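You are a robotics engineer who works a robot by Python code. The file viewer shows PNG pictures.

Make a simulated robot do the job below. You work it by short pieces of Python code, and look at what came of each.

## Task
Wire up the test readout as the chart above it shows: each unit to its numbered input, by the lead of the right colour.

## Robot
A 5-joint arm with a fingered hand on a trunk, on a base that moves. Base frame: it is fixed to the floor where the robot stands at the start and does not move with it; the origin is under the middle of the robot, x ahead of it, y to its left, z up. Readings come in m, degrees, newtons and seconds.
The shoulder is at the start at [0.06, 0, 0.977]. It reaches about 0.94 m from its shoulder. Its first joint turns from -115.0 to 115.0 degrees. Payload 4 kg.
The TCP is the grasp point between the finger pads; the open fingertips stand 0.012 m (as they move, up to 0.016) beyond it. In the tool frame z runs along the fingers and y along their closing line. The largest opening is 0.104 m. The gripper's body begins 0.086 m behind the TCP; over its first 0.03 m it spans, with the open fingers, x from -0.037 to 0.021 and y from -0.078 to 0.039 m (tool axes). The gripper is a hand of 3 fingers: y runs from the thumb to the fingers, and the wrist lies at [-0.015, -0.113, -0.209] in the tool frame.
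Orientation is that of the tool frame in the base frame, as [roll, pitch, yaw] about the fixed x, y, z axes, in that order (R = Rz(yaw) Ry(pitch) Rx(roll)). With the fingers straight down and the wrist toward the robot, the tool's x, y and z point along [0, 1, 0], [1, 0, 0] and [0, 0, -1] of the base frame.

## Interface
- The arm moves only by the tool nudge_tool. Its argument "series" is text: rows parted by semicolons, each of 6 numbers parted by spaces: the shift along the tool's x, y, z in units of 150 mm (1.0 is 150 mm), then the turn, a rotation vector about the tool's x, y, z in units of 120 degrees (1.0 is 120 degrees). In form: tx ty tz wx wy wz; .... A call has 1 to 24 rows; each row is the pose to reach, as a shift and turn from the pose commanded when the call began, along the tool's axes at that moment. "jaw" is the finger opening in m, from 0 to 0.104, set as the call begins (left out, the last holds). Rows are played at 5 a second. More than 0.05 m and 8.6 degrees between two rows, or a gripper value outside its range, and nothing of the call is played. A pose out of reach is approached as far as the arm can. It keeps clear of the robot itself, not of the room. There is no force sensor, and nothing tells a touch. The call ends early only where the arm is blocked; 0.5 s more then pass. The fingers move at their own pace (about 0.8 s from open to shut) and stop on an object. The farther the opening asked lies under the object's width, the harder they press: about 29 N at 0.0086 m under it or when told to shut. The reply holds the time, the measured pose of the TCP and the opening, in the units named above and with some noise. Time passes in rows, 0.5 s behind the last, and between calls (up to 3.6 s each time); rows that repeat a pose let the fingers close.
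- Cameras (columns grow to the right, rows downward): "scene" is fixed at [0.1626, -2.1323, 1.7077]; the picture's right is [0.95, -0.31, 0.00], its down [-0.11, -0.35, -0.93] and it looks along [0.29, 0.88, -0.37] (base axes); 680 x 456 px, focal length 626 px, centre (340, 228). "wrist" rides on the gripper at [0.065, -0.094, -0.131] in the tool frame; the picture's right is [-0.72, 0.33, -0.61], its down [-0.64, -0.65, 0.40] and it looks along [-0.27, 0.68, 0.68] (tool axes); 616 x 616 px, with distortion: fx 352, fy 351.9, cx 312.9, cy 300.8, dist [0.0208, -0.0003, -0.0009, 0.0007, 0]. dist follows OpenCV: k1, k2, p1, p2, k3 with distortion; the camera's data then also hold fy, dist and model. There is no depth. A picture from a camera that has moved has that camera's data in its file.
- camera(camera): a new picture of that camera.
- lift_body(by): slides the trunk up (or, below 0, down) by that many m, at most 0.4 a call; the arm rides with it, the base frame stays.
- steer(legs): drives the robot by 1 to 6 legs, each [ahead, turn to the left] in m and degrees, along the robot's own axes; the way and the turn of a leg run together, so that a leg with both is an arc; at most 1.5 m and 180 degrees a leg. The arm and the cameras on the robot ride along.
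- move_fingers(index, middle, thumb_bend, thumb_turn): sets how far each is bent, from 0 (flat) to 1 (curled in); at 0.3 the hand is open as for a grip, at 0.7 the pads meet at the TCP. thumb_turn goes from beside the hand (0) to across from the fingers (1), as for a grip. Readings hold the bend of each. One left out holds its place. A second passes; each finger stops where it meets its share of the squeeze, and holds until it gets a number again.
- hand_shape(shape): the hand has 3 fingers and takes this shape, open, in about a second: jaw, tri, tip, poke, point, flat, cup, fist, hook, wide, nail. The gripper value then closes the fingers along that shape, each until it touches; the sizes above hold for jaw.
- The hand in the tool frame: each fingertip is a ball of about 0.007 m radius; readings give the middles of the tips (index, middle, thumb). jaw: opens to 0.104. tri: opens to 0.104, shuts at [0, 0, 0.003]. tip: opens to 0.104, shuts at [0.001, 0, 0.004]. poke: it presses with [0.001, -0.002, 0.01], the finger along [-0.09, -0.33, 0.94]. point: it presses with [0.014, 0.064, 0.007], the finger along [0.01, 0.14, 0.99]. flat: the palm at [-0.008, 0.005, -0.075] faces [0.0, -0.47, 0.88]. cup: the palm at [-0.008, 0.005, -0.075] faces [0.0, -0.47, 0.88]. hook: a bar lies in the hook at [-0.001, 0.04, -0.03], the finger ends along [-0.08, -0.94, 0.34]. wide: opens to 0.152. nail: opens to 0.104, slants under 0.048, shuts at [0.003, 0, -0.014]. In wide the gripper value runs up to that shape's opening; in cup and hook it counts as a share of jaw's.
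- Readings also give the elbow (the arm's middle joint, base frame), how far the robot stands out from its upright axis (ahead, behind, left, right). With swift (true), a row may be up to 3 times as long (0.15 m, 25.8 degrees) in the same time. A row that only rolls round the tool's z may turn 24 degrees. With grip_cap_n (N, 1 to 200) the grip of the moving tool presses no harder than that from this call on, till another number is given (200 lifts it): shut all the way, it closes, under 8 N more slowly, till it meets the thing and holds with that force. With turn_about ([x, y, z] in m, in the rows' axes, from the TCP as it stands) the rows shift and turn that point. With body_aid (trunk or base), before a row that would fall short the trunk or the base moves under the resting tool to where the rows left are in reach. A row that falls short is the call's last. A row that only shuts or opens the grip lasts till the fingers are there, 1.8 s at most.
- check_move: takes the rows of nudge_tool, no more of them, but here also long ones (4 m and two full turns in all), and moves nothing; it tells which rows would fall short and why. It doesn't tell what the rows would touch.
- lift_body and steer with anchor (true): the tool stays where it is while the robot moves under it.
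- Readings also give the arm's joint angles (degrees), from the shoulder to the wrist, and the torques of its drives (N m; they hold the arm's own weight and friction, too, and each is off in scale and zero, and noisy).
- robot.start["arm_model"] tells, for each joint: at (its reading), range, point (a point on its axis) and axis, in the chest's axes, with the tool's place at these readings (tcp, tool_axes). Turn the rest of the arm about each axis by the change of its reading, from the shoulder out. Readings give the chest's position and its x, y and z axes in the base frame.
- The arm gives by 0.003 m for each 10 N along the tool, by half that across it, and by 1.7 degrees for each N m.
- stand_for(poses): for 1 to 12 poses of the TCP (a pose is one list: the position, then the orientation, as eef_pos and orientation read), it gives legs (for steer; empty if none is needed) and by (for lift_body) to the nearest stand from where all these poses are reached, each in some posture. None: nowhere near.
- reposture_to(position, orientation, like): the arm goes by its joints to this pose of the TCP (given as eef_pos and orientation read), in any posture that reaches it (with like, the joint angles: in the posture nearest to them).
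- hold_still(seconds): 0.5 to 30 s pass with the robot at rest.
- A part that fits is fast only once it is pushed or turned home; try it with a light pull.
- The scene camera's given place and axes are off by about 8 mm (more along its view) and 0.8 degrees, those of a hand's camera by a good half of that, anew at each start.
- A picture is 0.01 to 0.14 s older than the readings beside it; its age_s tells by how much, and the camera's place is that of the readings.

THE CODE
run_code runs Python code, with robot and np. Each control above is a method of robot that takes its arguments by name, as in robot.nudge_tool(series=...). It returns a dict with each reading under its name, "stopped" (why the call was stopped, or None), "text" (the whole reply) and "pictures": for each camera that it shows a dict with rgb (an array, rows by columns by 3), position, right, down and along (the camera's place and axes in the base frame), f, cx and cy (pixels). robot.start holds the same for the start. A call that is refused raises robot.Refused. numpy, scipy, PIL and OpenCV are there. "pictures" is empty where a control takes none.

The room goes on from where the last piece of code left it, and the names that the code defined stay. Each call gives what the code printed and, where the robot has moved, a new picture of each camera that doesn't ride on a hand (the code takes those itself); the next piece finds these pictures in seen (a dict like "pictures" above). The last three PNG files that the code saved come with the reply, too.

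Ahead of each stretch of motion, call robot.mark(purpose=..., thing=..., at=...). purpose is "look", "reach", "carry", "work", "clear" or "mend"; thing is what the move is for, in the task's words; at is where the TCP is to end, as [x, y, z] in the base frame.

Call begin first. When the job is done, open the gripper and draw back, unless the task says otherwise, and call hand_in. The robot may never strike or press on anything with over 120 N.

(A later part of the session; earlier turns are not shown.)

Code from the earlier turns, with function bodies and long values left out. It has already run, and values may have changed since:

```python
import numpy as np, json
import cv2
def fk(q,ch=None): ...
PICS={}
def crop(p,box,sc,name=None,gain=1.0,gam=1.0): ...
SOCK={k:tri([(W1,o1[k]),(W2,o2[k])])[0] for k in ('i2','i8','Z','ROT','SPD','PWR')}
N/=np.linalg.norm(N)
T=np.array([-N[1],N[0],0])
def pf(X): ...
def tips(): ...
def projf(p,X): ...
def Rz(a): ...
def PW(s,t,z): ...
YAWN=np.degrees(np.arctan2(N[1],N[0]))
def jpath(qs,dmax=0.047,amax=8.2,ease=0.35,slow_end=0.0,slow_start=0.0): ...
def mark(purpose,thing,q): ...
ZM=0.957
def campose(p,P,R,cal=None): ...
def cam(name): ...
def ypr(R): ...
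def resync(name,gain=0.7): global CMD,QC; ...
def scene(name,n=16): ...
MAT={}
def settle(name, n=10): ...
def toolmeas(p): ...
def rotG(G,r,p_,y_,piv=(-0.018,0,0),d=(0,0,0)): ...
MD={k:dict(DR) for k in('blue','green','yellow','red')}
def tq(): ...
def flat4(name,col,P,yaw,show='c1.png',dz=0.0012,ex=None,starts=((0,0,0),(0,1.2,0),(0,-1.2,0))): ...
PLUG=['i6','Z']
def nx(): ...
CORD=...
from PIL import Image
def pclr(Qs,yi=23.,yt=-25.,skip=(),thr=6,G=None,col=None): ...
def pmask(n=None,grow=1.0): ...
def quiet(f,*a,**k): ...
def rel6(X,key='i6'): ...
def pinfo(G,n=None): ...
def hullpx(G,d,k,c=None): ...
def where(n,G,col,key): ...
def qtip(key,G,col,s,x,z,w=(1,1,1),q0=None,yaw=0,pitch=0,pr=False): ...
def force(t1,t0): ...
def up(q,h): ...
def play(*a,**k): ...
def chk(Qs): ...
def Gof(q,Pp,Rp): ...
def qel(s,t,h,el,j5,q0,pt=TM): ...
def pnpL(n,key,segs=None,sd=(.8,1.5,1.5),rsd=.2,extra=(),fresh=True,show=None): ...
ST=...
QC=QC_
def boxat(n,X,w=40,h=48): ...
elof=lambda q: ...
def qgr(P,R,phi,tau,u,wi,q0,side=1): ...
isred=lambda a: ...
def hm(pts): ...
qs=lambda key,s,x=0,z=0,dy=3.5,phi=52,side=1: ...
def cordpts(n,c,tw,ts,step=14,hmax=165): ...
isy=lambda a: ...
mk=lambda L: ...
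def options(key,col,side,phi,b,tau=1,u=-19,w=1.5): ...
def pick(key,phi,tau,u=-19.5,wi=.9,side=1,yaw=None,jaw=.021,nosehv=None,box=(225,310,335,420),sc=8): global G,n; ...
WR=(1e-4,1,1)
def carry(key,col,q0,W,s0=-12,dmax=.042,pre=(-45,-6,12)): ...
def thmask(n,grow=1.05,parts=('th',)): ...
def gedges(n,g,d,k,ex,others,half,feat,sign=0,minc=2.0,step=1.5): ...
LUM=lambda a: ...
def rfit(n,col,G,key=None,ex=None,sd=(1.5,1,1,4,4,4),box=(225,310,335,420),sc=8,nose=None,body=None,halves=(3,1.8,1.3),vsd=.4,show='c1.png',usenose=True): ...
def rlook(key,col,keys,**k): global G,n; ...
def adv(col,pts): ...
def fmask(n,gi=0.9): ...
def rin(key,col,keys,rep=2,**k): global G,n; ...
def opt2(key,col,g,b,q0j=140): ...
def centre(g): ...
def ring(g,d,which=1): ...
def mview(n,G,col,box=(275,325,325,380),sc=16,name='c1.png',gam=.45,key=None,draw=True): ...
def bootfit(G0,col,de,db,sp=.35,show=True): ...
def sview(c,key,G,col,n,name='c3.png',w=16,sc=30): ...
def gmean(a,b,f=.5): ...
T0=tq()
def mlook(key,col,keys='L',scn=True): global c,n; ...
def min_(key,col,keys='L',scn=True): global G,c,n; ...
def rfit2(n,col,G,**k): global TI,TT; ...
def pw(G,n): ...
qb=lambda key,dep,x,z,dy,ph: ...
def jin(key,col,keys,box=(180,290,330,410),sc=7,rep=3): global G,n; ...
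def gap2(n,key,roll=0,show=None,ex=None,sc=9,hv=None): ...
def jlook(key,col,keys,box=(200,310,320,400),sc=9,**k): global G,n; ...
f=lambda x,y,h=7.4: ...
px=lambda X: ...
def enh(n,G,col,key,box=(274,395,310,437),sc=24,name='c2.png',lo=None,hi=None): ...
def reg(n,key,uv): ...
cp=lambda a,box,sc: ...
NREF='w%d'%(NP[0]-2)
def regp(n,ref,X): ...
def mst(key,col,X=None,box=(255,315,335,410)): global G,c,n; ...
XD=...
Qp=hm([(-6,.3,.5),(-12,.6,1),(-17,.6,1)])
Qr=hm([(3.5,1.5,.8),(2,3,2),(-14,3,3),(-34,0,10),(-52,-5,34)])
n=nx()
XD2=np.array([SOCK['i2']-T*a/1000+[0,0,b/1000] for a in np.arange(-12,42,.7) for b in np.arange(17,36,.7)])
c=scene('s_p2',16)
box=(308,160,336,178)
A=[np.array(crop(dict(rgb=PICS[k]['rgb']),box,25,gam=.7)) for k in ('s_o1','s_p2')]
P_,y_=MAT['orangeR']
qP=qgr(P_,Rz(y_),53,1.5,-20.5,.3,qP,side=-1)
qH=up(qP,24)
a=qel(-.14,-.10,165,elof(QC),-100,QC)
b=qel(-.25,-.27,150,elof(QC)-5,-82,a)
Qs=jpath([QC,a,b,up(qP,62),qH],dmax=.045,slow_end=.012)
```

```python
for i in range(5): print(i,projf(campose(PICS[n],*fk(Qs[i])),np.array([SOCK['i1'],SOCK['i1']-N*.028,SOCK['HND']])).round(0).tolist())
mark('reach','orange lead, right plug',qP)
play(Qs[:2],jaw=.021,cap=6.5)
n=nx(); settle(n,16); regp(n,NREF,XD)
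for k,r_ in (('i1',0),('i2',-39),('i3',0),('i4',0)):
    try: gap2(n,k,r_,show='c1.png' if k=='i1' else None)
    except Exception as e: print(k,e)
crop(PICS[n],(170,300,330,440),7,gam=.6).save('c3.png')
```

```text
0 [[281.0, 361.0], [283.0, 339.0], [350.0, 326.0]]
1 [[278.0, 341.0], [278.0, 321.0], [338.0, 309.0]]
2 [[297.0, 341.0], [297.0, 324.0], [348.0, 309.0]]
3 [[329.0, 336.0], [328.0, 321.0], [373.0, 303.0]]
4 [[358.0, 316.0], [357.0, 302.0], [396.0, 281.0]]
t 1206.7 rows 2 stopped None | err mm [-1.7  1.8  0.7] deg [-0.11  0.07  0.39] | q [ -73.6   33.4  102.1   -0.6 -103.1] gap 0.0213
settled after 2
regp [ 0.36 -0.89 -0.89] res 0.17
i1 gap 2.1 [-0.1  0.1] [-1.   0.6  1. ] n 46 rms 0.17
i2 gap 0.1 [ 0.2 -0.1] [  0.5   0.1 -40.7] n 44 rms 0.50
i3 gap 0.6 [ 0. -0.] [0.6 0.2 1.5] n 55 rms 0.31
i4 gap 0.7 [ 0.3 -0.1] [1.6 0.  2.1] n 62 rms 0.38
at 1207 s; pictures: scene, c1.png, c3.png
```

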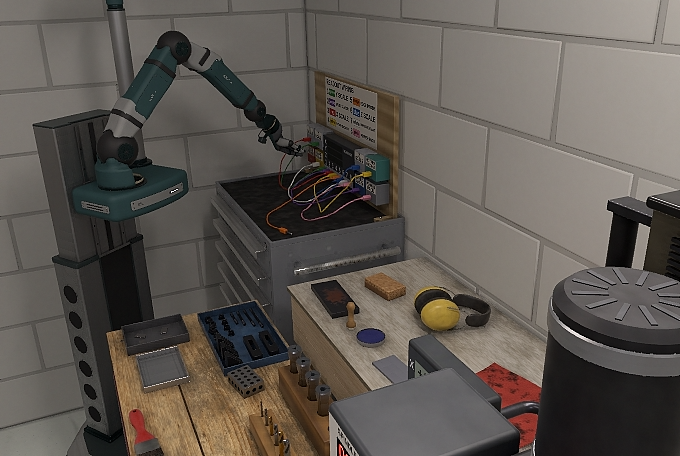

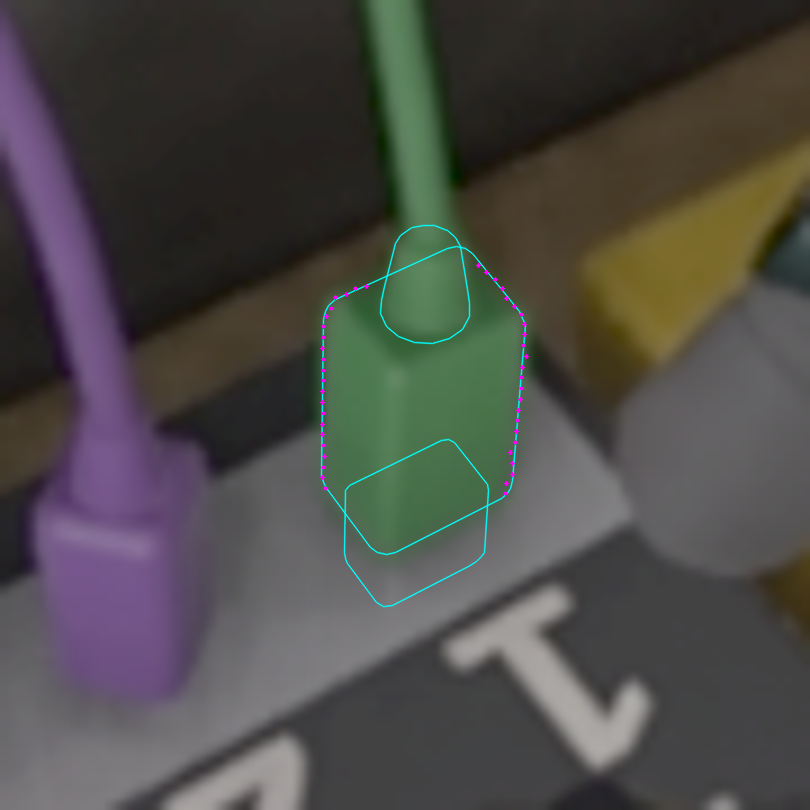

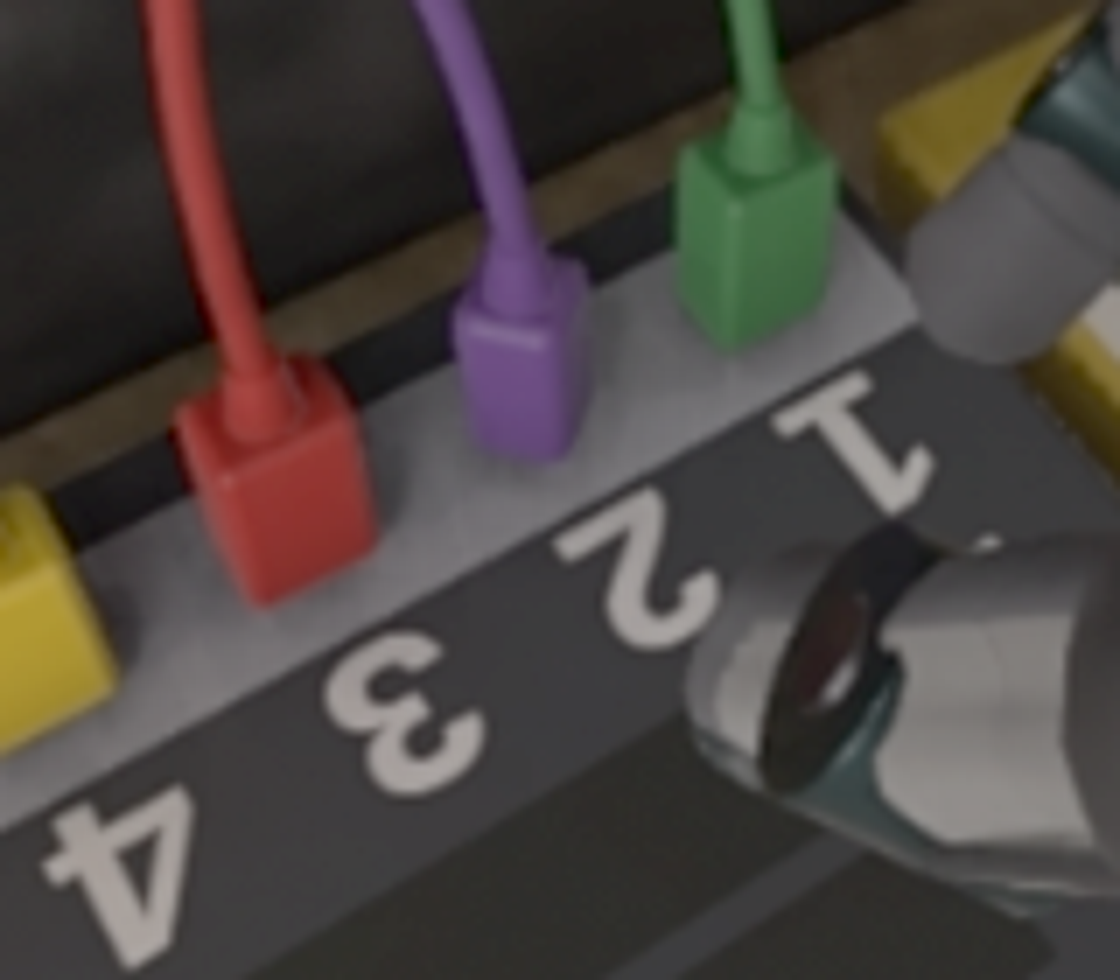

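```python
resync(n,1); print(MD['green'])
qsm=lambda s,x,z:qs('i1',s,x,z,dy=0,phi=56,side=-1)
qa,qb_,qc,qd=qsm(-56,-17,24),qsm(-49,-6,7),qsm(-45,0,-.8),qsm(-35,0,0)
for q in (qa,qb_,qc,qd): print(q.round(0),[c_[:3] for c_ in pclr([q],13.5,-14.5,thr=3,skip=tuple(MAT))])
Qs=jpath([QC,qa,qb_,qc],dmax=.035,slow_end=.006); print(len(Qs),pclr(Qs,14,-15,thr=2,skip=tuple(MAT)))
mark('mend','green plug, press home again in input 1',qd)
play(Qs,jaw=.014,cap=6.5)
n=nx(); settle(n); Tq0=force(tq(),T0); print((tips()*1000).round(1).tolist())
XD1=np.array([SOCK['i2']-T*a/1000+[0,0,b/1000] for a in np.arange(-12,42,.7) for b in np.arange(9,36,.7)]); print(projf(cam(n),XD1).min(0),projf(cam(n),XD1).max(0)); regp(n,NREF,XD1)
Pt,Rt=toolmeas(PICS[n]); print('tips',[rel6(Pt+Rt@t_,'i1').round(1) for t_ in tips()[[0,2]]])
crop(PICS[n],(190,270,400,480),5,gam=.6).save('c3.png')
```

```text
{'L': 0.0282, 'W': 0.0162, 'H': 0.0122, 'Ln': 0.0128, 'Wn': 0.0126, 'Hn': 0.008, 'rr': 0.002, 'rn': 0.001, 'lt': 0.00185, 'tp': 0.0009, 'bv': 0.0004, 'Lb': 0.0088, 'rb0': 0.00415, 'rb1': 0.003, 'rc': 0.0023, 'ch': 0.0012}
[ -76.   49.   86.   -0. -101.] []
[ -75.   51.   84.   -1. -103.] []
[ -75.   52.   83.   -1. -104.] []
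[ -75.   54.   81.    1. -104.] [(-0.5, 'th1', 'in i1'), (0.1, 'idx1', 'in i1')]
6 []
t 1209.0 rows 6 stopped None | err mm [ 0.4 -2.2  2. ] deg [ 0.37  0.12 -0.56] | q [ -74.7   52.2   83.4   -0.8 -103. ] gap 0.0141
settled after 4
[[0.8, 13.6, 4.0], [-8.1, -4.3, -46.8], [0.5, -15.5, 2.7]]
[182.5614 436.1758] [306.7543 556.5084]
regp [ 0.51 -0.16 -0.68] res 0.11
tips [array([-43.8,  -9.5,  -9.1]), array([-44.9,  14.3,   7.8])]
at 1209 s; pictures: scene, c3.png
```

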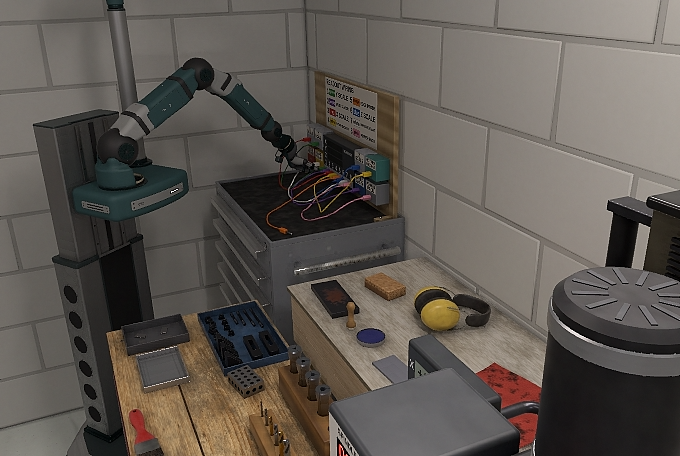

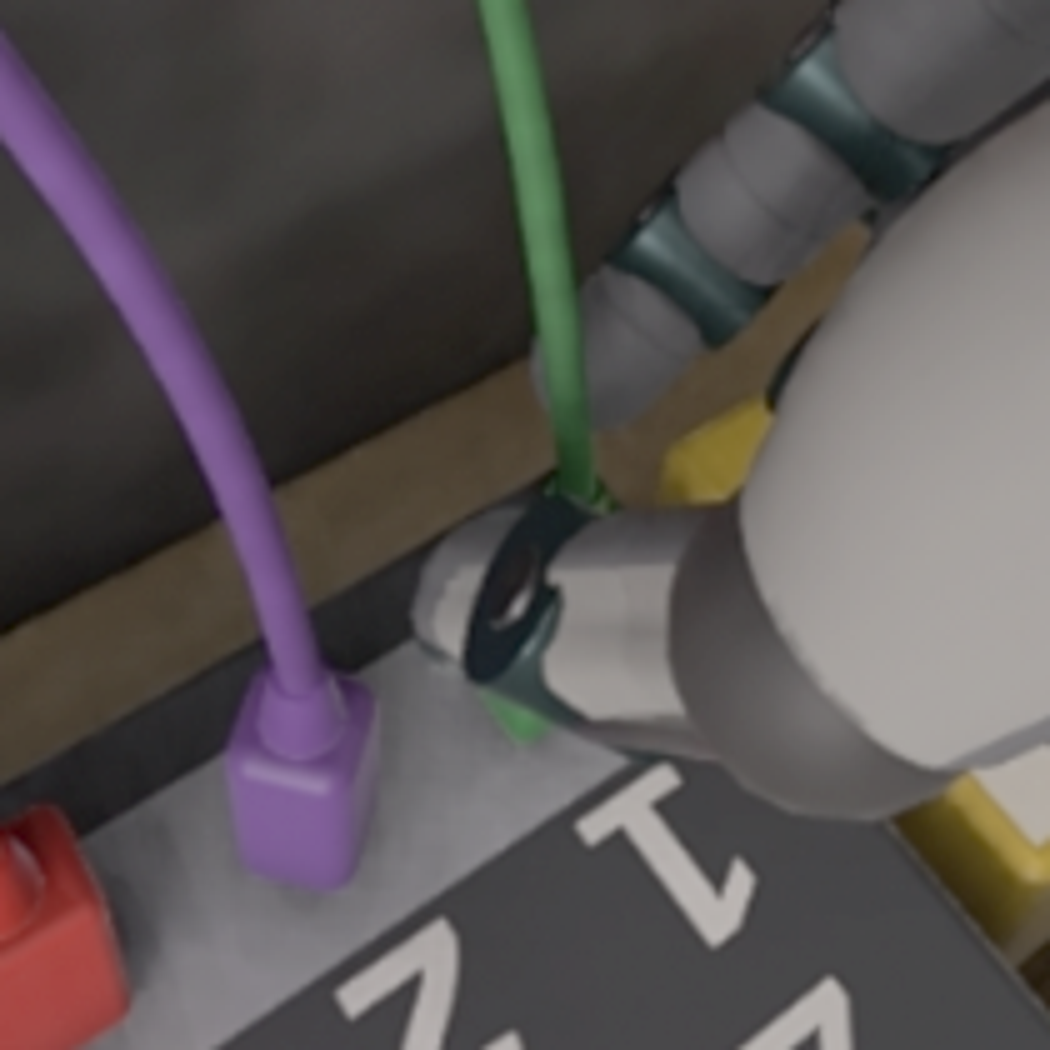

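```python
play(hm([(1,-2.3,.5),(4,-2.3,.7),(9,-2.3,.7),(14,-2.3,.7),(18.5,-2.5,.7)]),jaw=.0075,cap=200)
def gst():
    global n
    n=nx(); settle(n); print('force',(force(tq(),T0)-Tq0).round(1),(tips()[[0,2]]*1000).round(1).tolist()); regp(n,NREF,XD1)
    Pt,Rt=toolmeas(PICS[n]); print('tips',[rel6(Pt+Rt@t_,'i1').round(1) for t_ in tips()[[0,2]]])
    im=np.array(crop(PICS[n],(250,320,350,440),9,gam=.6)); px=lambda U_:np.round((U_-[250,320]+.5)*9).astype(np.int32)
    g=(Rt.T@(SOCK['i1']-Pt),Rt.T@Rz(YAWN))
    for j in (0,2): cv2.polylines(im,[px(hullpx(g,MD['green'],j))],True,(255,0,255),1,cv2.LINE_AA)
    Image.fromarray(im).save('c1.png')
gst()
```

```text
t 1210.5 rows 5 stopped None | err mm [-7.8 -2.6  1. ] deg [ 0.26  0.5  -0.46] | q [ -74.5   54.    79.6    1.7 -103.1] gap 0.0109
force [-17.7   0.1  -0.2] [[2.0, 8.5, 3.5], [2.1, -7.6, 0.8]]
regp [ 0.06 -1.48 -0.47] res 0.12
tips [array([-35.4,  -6.6,  -5.8]), array([-37.8,   6. ,   4.3])]
at 1210 s; pictures: scene, c1.png
```

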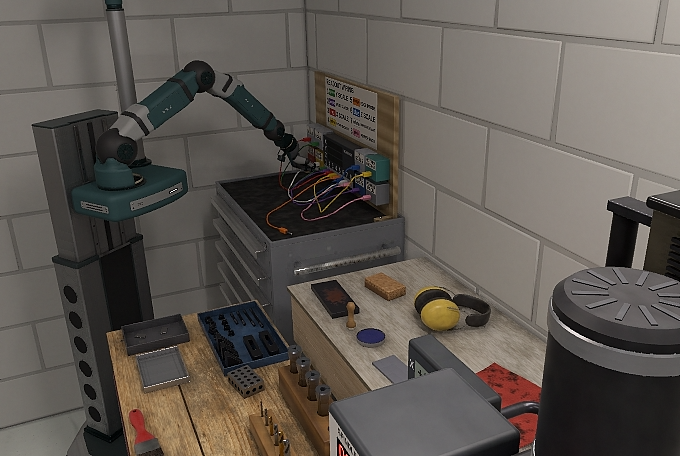

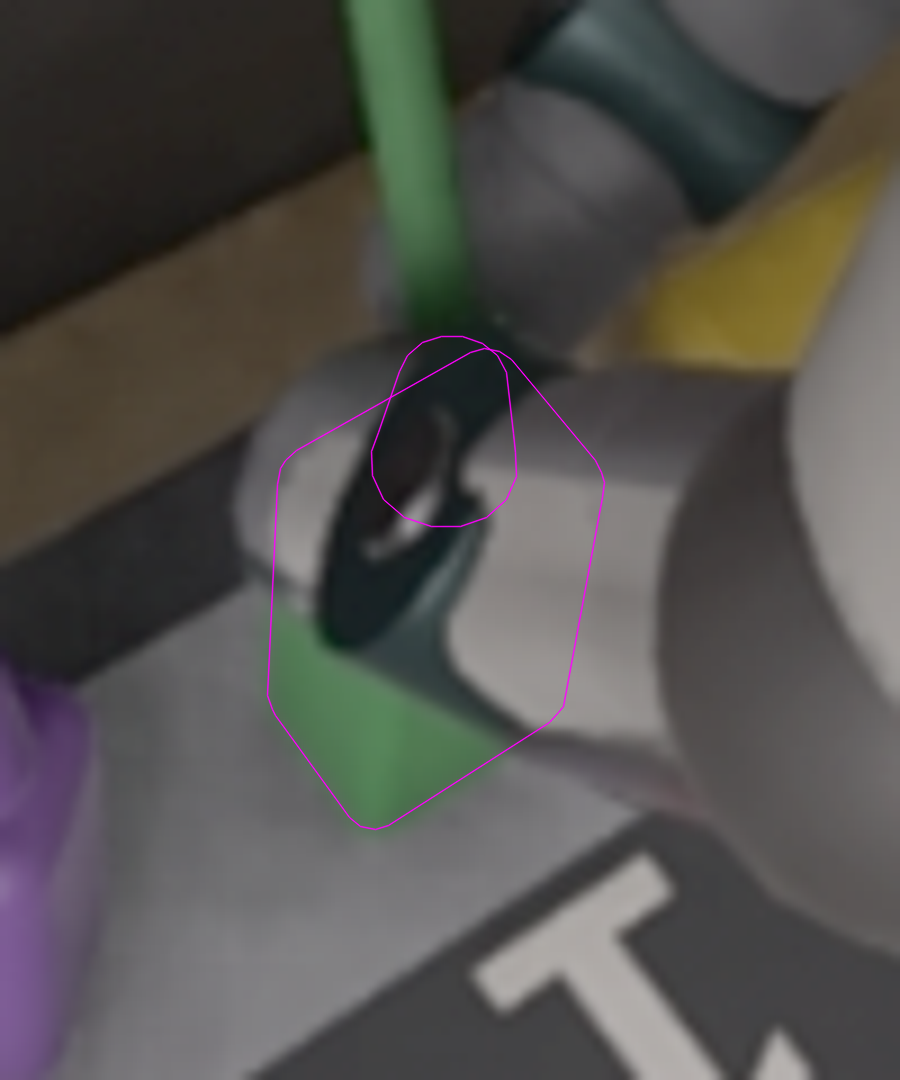

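```python
play(hm([(-7,.3,0),(-13.5,.6,0)]),cap=9)
gst()
```

```text
t 1211.5 rows 2 stopped None | err mm [ 1.2 -1.2  0.6] deg [ 0.38  0.06 -0.49] | q [ -74.7   53.    81.7    0.1 -103. ] gap 0.0068
settled after 4
force [ 1.3 -0.4 -0.5] [[1.0, 7.6, 3.2], [1.2, -9.4, 2.0]]
regp [ 0.16 -1.13 -0.34] res 0.11
tips [array([-38.7,  -6.1,  -4.9]), array([-40. ,   7.8,   4.9])]
at 1212 s; pictures: scene, c1.png
```

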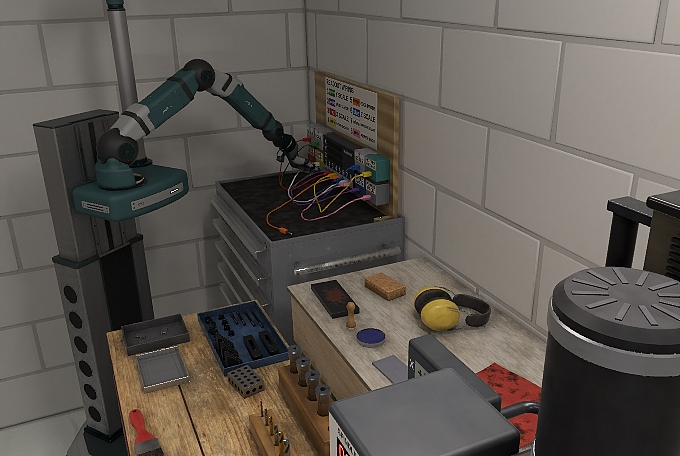

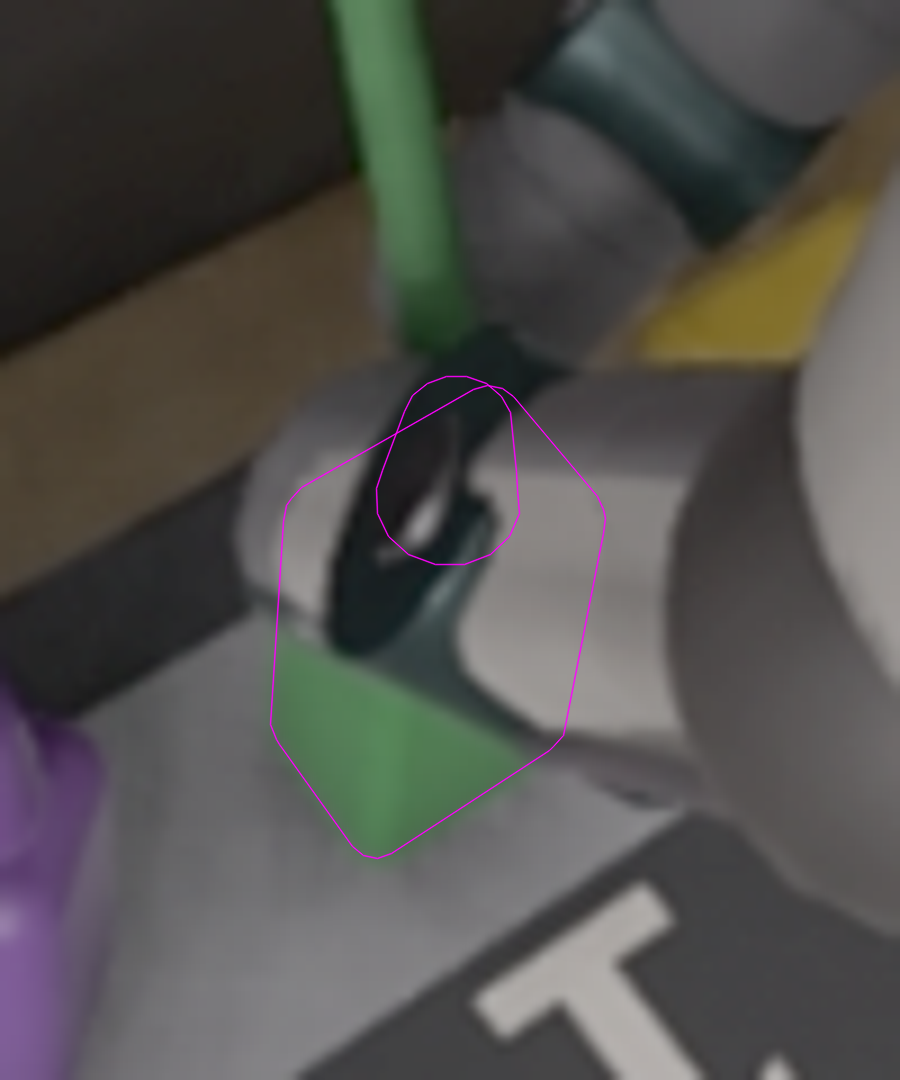

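```python
Qr=hm([(0,0,0),(-5,-4,6),(-14,-13,24),(-34,-5,62)])
mark('clear','green plug in input 1',Qr[-1])
play(Qr,jaw=.019,cap=5)
n=nx(); settle(n,12); regp(n,NREF,XD1)
for k,r_ in (('i1',0),('i2',-39),('i3',0),('i4',0)):
    try: gap2(n,k,r_,show='c1.png' if k=='i1' else None)
    except Exception as e: print(k,e)
resync(n,1)
a=qel(-.15,-.10,170,elof(QC),-98,QC); b=qel(-.25,-.27,150,elof(QC)-5,-82,a)
Qs=jpath([QC,a,b,up(qP,62),qH],dmax=.045,slow_end=.012); print(len(Qs),pclr(Qs,19,-20,thr=6)); print(chk(Qs)[:50])
```

```text
t 1213.4 rows 4 stopped None | err mm [1.1 0.2 0.6] deg [ 0.06  0.21 -0.1 ] | q [ -76.2   42.2   90.2    2.7 -102.4] gap 0.0177
settled after 4
regp [ 1.12 -0.89 -0.86] res 0.12
i1 gap -0.0 [ 0.2 -0.1] [ 0.5  0.3 -0. ] n 62 rms 0.23
i2 gap -0.1 [ 0.2 -0.1] [  0.7   0.3 -39.4] n 63 rms 0.32
i3 gap 0.2 [ 0.2 -0.1] [-0.1 -0.4  2.5] n 80 rms 0.47
i4 gap 0.4 [0.1 0. ] [ 1.6 -0.   1.9] n 83 rms 0.25
14 []
every row is in reach
fingertips at the last pose,
at 1213 s; pictures: scene, c1.png
```

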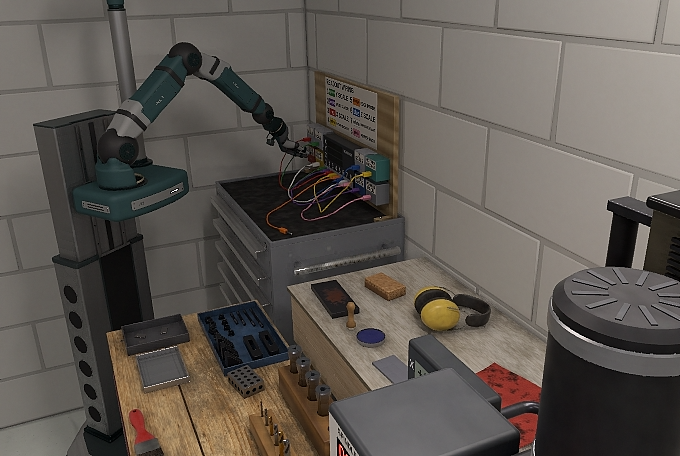

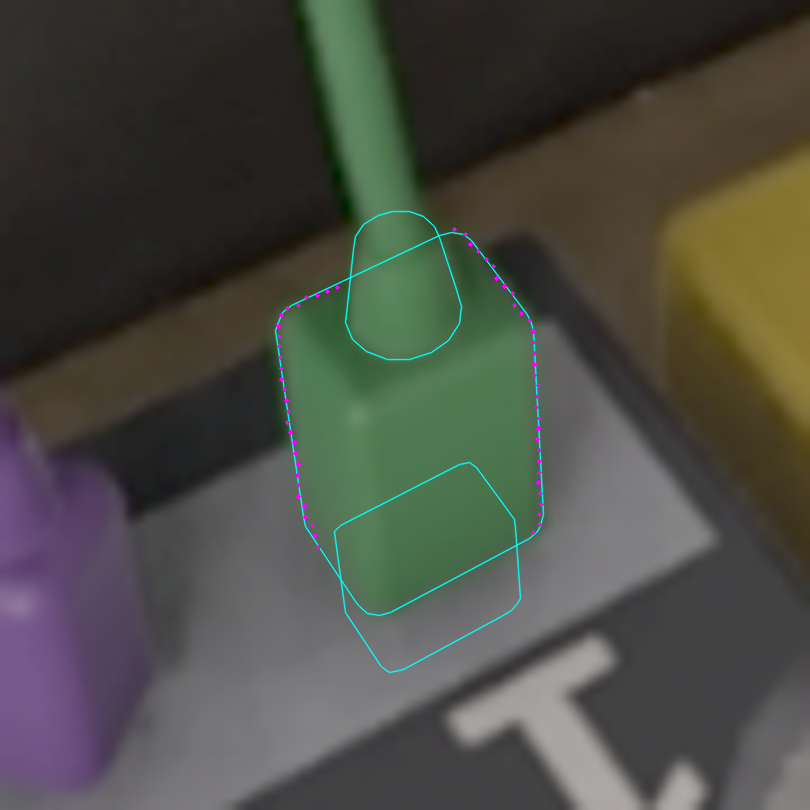

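```python
mark('reach','orange lead, right plug',qP)
play(Qs,jaw=.022,cap=6.5); n=nx(); settle(n); Pt,Rt=toolmeas(PICS[n]); ex=pmask(n)
g,(P2,y2)=flat4(n,'orange',*MAT['orangeR'],ex=ex,show='c2.png')
g=rfit(n,'orange',g,ex=ex,sd=(5,5,1.0,3,2,6),vsd=1e3,box=boxat(n,P2+Rz(y2)@[-.005,0,0],45,60),sc=7,show='c1.png',usenose=False)
Pw,Rw=Pt+Rt@g[0],Rt@g[1]; print((pf(Pw)-[0,0,ZM]).round(4),ypr(Rz(YAWN).T@Rw))
```

```text
t 1216.6 rows 14 stopped None | err mm [-5.9  0.   3.3] deg [ 0.01 -0.54 -0.08] | q [-39.7  38.4 144.4 -63.3 -66.4] gap 0.0203
settled after 5
flat [-0.2973 -0.4147] yaw -70.4 moved [-1.   1.1] 1.0 rms 10.4
theta 48.1 nose down 29.1 left side down 46.2 front XHD [  9.1 -22.5  31.1] index [-25.   12.4  27.9] thumb [-17.3 -23.9  29.6]
rfit [ 0.4  0.3 -0.2  0.8 -0.6 -1.5 -0. ] sd [1.2 1.3 0.6 1.3 0.5 1.1 0.2] n 88 0 cost 5.6
tau 1.7  phi 52.6 skew -14.6 index [-25.4  12.3  28. ] thumb [-16.8 -23.7  30.2]
[-0.2974 -0.4151  0.0074] [-71.8  -0.6   0.8]
at 1217 s; pictures: scene, c2.png, c1.png
```

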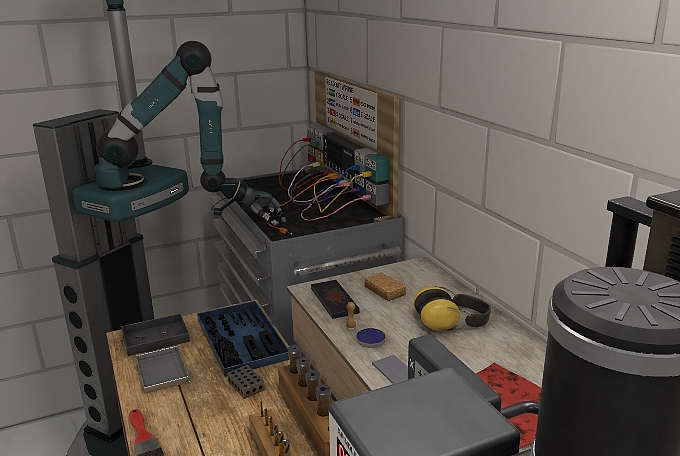

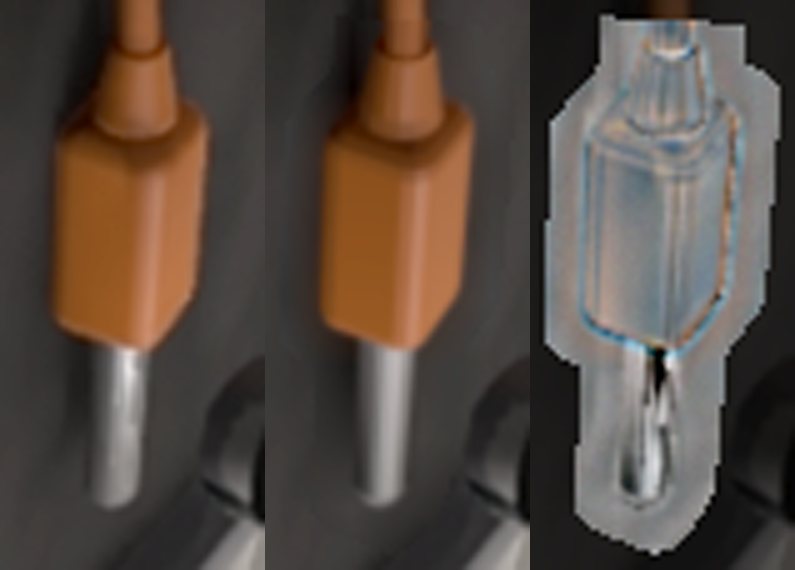

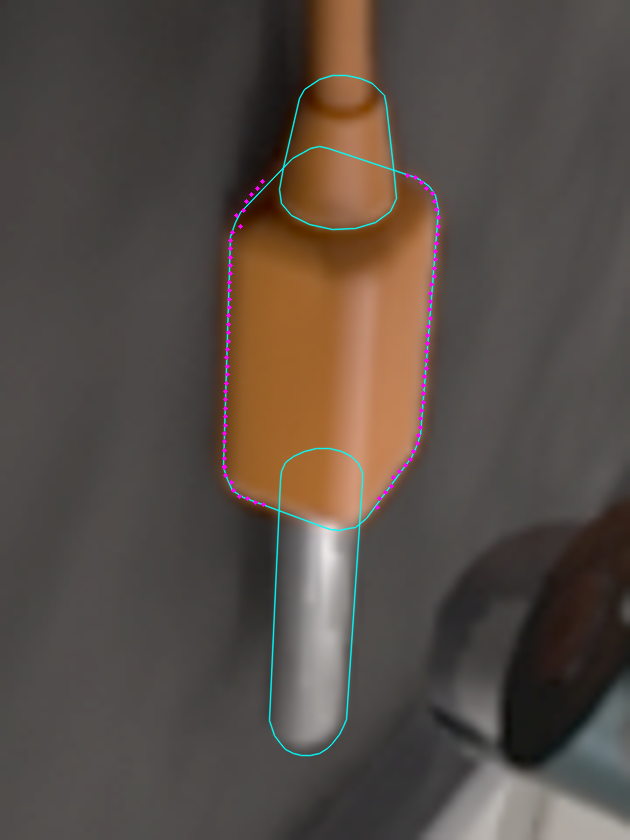

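```python
MAT['orangeR']=(PW(-.2974,-.4150,ZM+.0074),YAWN-71.2); resync(n,1); P_,y_=MAT['orangeR']
qP=qgr(P_,Rz(y_),53,1.5,-19.8,.5,QC,side=-1); g=Gof(qP,P_,Rz(y_)); pinfo(g)
play([up(qP,19),up(qP,8),up(qP,1.5),qP],jaw=.022,cap=6.5)
n=nx(); settle(n); Pt,Rt=toolmeas(PICS[n]); g=(Rt.T@(P_-Pt),Rt.T@Rz(y_)); print(tips().round(4).tolist())
g=rfit(n,'orange',g,ex=pmask(n),sd=(2,2,1,3,2,3),vsd=1e3,box=(255,290,345,410),sc=8,usenose=False)
Pw,Rw=Pt+Rt@g[0],Rt@g[1]; print((pf(Pw)-[0,0,ZM]).round(4),ypr(Rz(YAWN).T@Rw))
```

```text
tau 1.5  phi 53.0 skew -14.1 index [-23.3  18.3   0.9] thumb [-14.9 -17.8   3. ]
t 1217.6 rows 4 stopped None | err mm [0.6 0.1 0.4] deg [ 0.17 -0.2  -0.04] | q [-39.9  44.1 141.1 -65.4 -66.3] gap 0.0203
[[-0.0004, 0.018, 0.0042], [-0.009, -0.0043, -0.0469], [-0.0009, -0.0191, 0.003]]
rfit [-1.8 -0.3  0.   2.2 -0.2  1.3  0.2] sd [1.1 1.3 0.4 1.7 0.9 2.6 0.2] n 46 0 cost 6.5
tau 3.4  phi 52.6 skew -12.8 index [-20.9  19.4   0.3] thumb [-13.3 -16.8   3.6]
[-0.2979 -0.4132  0.0075] [-69.9  -0.2   2.2]
at 1218 s; pictures: scene, c1.png
```

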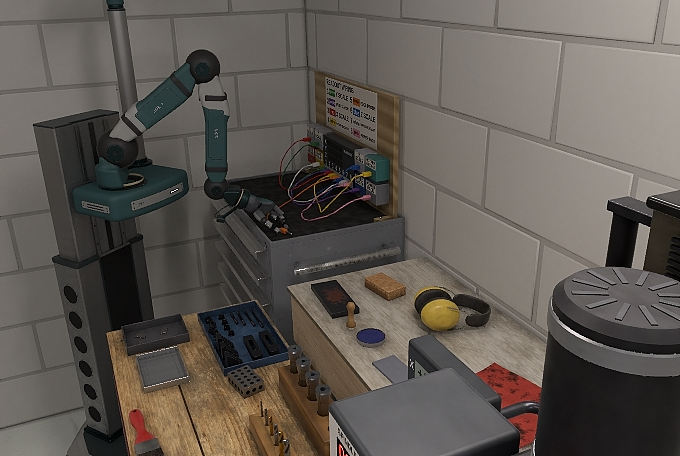

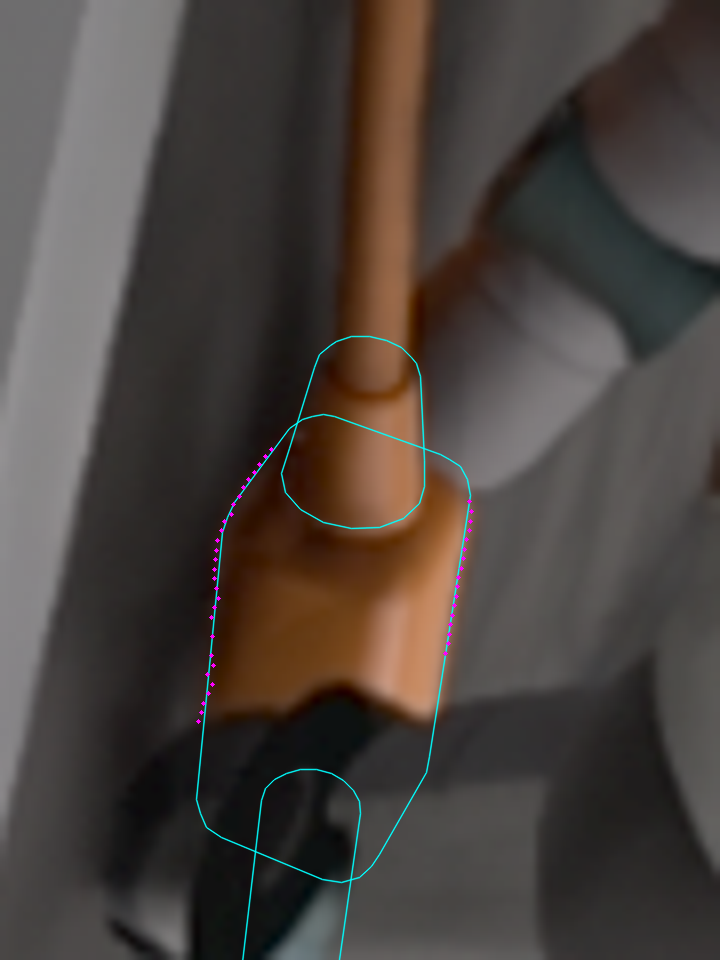

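```python
play([qP],jaw=0,cap=6.5); n=nx(); settle(n,8); print(ST['finger_gap'],tips().round(4).tolist())
G=rfit2(n,'orange',centre(g),ex=fmask(n,.5),sd=(1.5,1.5,1,3,2,5),box=(260,300,340,420),sc=8,vsd=.5,usenose=False)
resync(n,1); MAT.pop('orangeR',None)
Qs=carry('EDG','orange',np.array([-85,60,68,0,-91.]),[(-.305,-.375,75),(-.30,-.27,150),(-.285,-.10,160),(-.255,.06,135),(-.20,.135,100)],s0=-12,pre=(-70,-14,10))
for q in Qs[::2]:
    P,R=fk(q); print(q.round(0),(pf(P)-[0,0,ZM]).round(3),ypr(Rz(YAWN).T@R@G[1]))
```

```text
t 1218.5 rows 1 stopped None | err mm [1.  0.5 0.6] deg [ 0.25 -0.3  -0.04] | q [-39.9  44.1 141.1 -65.5 -66.2] gap 0.0069
settled after 3
0.0069 [[0.0, 0.0121, 0.0037], [-0.0102, -0.0026, -0.0464], [-0.0007, -0.0124, 0.0034]]
rfit [-0.2  0.3  0.1  0.5  1.   1.3  0.2] sd [0.6 0.5 0.2 1.6 1.4 3.4 0.2] n 30 0 cost 3.2
tau 4.0  phi 53.6 skew -11.4 index [-19.8  12.2   0.4] thumb [-14.7 -11.6   2.8]
[-85.8  62.5  58.4  22.3 -99.7] [-30.9  -0.   -0. ]
!! qel [0.8 0.1 0.1 2.6]
23 [(-10.1, 'th2', '~red X', 20), (-6.3, 'th3', '~red X', 21), (2.5, 'th1', '~red X', 19)]
every row is in reach
fingerti
[-40.  43. 141. -65. -66.] [-0.303 -0.393  0.017] [-68.7   0.7   2.8]
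[-41.  36. 144. -59. -68.] [-0.306 -0.388  0.048] [-67.2   0.3   1. ]
[-46.  19. 146. -42. -72.] [-0.297 -0.345  0.115] [-59.   -0.8  -3.5]
[-55.   9. 146. -27. -75.] [-0.299 -0.276  0.153] [-48.5   0.1  -8.1]
[-66.   9. 145. -23. -78.] [-0.298 -0.196  0.151] [-36.3   0.  -11.4]
[-75.  11. 140. -21. -80.] [-0.289 -0.116  0.16 ] [-25.3  -1.7 -12.3]
[-83.  15. 133. -17. -83.] [-0.281 -0.036  0.16 ] [-15.3  -2.4 -14.5]
[-90.  24. 122. -12. -86.] [-0.266  0.042  0.143] [ -7.   -2.2 -17.7]
[-93.  35. 106.  -4. -91.] [-0.228  0.108  0.117] [ -0.2  -1.9 -22.5]
[-92.  47.  86.   7. -94.] [-0.166  0.143  0.091] [  1.7  -0.7 -26.5]
[-87.  58.  66.  18. -97.] [-0.088  0.129  0.077] [ -0.2   0.1 -29.4]
[ -86.   62.   58.   22. -100.] [-0.062  0.121  0.073] [ -0.   -0.  -30.9]
at 1219 s; pictures: scene, c1.png
```

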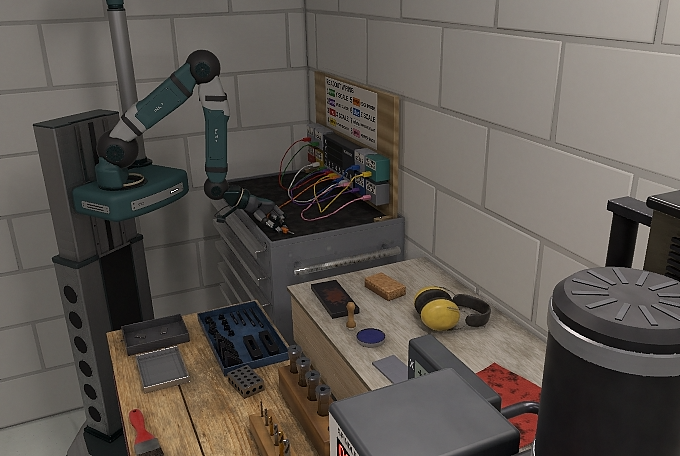

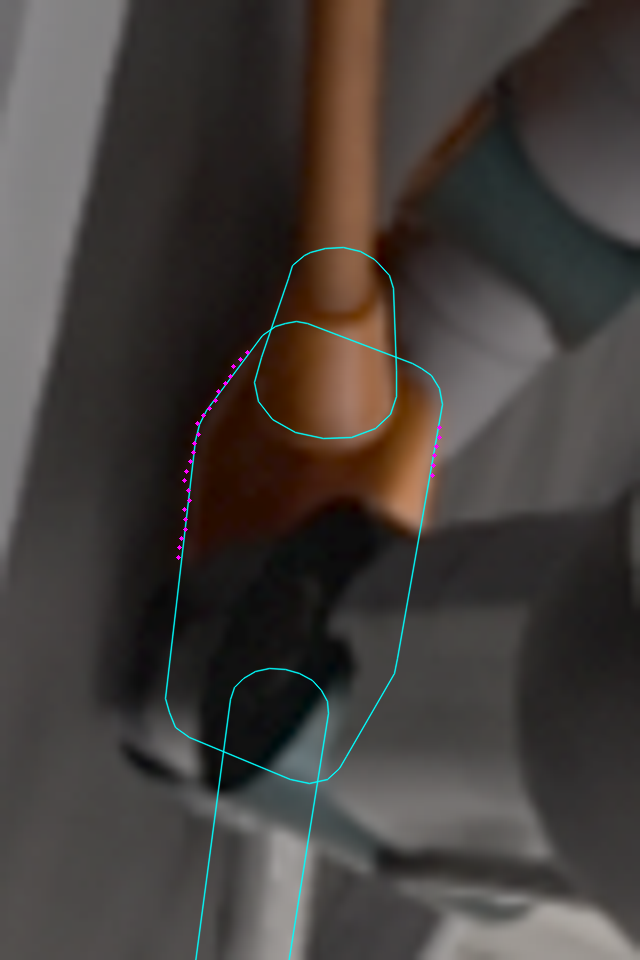

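```python
mark('carry','orange lead, right plug, to the edge finder',Qs[-1])
play(Qs[:5],jaw=0,cap=9)
n=nx(); settle(n); print('gap',ST['finger_gap'],tips().round(4).tolist())
G=rotG(G,0,0,5,piv=(-.018,0,0),d=np.zeros(3))
for i in range(2): G=rfit2(n,'orange',G,ex=fmask(n,.5),sd=(2,2,2,4,4,5),box=(260,305,340,435),sc=8,vsd=.5)
```

```text
t 1220.2 rows 5 stopped None | err mm [-0.  -1.  -1.2] deg [-0.24  0.41  0.17] | q [-46.4  19.  146.2 -40.9 -72.4] gap 0.0089
gap 0.0089 [[0.001, 0.0123, 0.0041], [-0.0086, -0.0017, -0.0569], [-0.0007, -0.0124, 0.0034]]
rfit [-0.1  0.2  0.2 -0.9 -1.4 -0.1  0. ] sd [0.6 0.5 0.2 1.6 0.2 0.4 0.2] n 27 24 cost 10.6
tau 2.9  phi 51.8 skew -6.7 index [-18.9  12.3  -0.6] thumb [-15.6 -12.1   2.4]
rfit [-0. -0.  0. -1. -0.  0.  0.] sd [0.6 0.5 0.2 1.6 0.2 0.4 0.2] n 26 24 cost 10.9
tau 1.9  phi 51.7 skew -6.6 index [-18.9  12.3  -0.4] thumb [-15.5 -12.1   2.2]
at 1220 s; pictures: scene, c1.png
```

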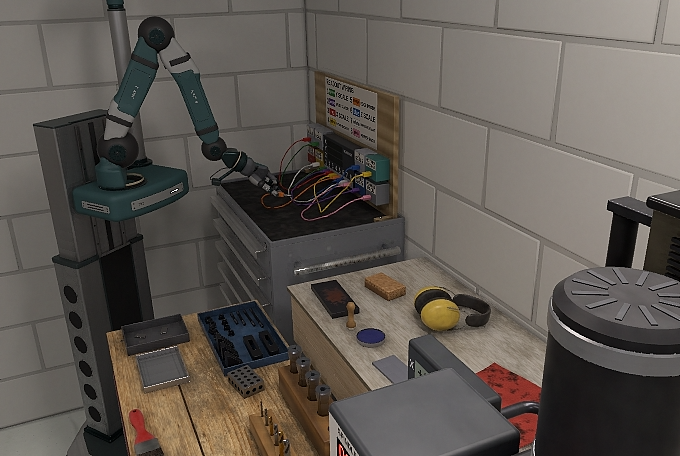

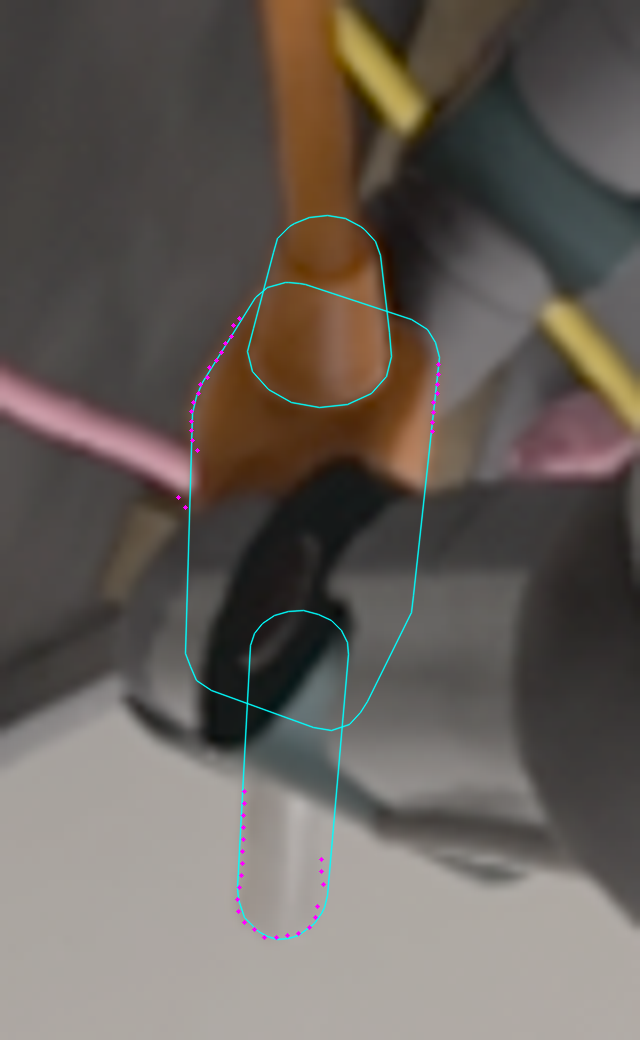

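```python
qS=qtip('EDG',G,'orange',-10,0,0,w=WR,q0=Qs[-1],pr=True); q2=qtip('EDG',G,'orange',-45,-18,4,w=WR,q0=qS); q1=qtip('EDG',G,'orange',-110,-30,18,w=WR,q0=qS); dq=qS-Qs[-1]
Q2=jpath([QC,Qs[7],Qs[11]+dq*.3,Qs[15]+dq*.7,q1,q2,qS],dmax=.042,slow_end=.01); print(len(Q2),pclr(Q2,12,-12,thr=3,G=G,col='orange',skip=tuple(MAT))); t_=chk(Q2); print(t_[:60])
q=qS
for s in (10,29.8):
    q=quiet(qtip,'EDG',G,'orange',s,0,0,w=WR,q0=q); print(s,q.round(1),[c_[:3] for c_ in pclr([q],10.5,-12.5,thr=4)])
if t_.startswith('every'):
    play(Q2,jaw=0,cap=10); n=nx(); settle(n); pnpL(n,'EDG',sd=(1.5,1.5,1.5))
    Image.fromarray(PICS[n]['rgb'].astype(np.uint8)).resize((1232,1232),Image.LANCZOS).save('c3.png')
    G=rfit2(n,'orange',G,ex=fmask(n,.5),sd=(1.5,1.5,1.5,3,4,4),box=(260,315,340,445),sc=8,vsd=.5,key='EDG'); where(n,G,'orange','EDG')
    c=scene('s_now',12); sview(c,'EDG',G,'orange',n,w=22,sc=30,name='c2.png')
```

```text
[-85.6  61.6  61.1  16.7 -93.5] [-27.6  -0.   -0. ]
18 [(-9.1, 'th2', '~red X', 15), (-6.5, 'th3', '~red X', 16)]
every row is in reach
fingertips at the last pose, as now be
10 [-84.9  65.6  53.2  21.1 -94.5] [(-4.3, 'th3', '~red X')]
29.8 [-84.2  70.4  43.6  26.3 -95.4] [(-5.4, 'th3', '~red X'), (2.8, 'palmI', '~red X')]
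t 1224.3 rows 18 stopped None | err mm [ 3.3 -0.3 -8.9] deg [-0.35  0.62 -0.25] | q [-85.5  63.4  58.7  18.1 -93.3] gap 0.0051
pnpL [-0.29 -0.5   0.55  0.05 -0.01  0.01] n 103 rms px 0.11
rfit [ 1.1 -0.2  0.  -1.3  0.2  2.2 -0.1] sd [0.8 0.5 0.2 2.5 0.3 0.6 0.2] n 14 8 cost 3.7
tau 0.7  phi 51.9 skew -4.4 index [-19.5  12.6  -0.2] thumb [-17.1 -12.    1.9]
tip (s,right,up) [ -5.71  -0.23 -10.4 ] ypr [  1.6   1.9 -29. ]
at 1224 s; pictures: scene, c3.png, c1.png, c2.png
```

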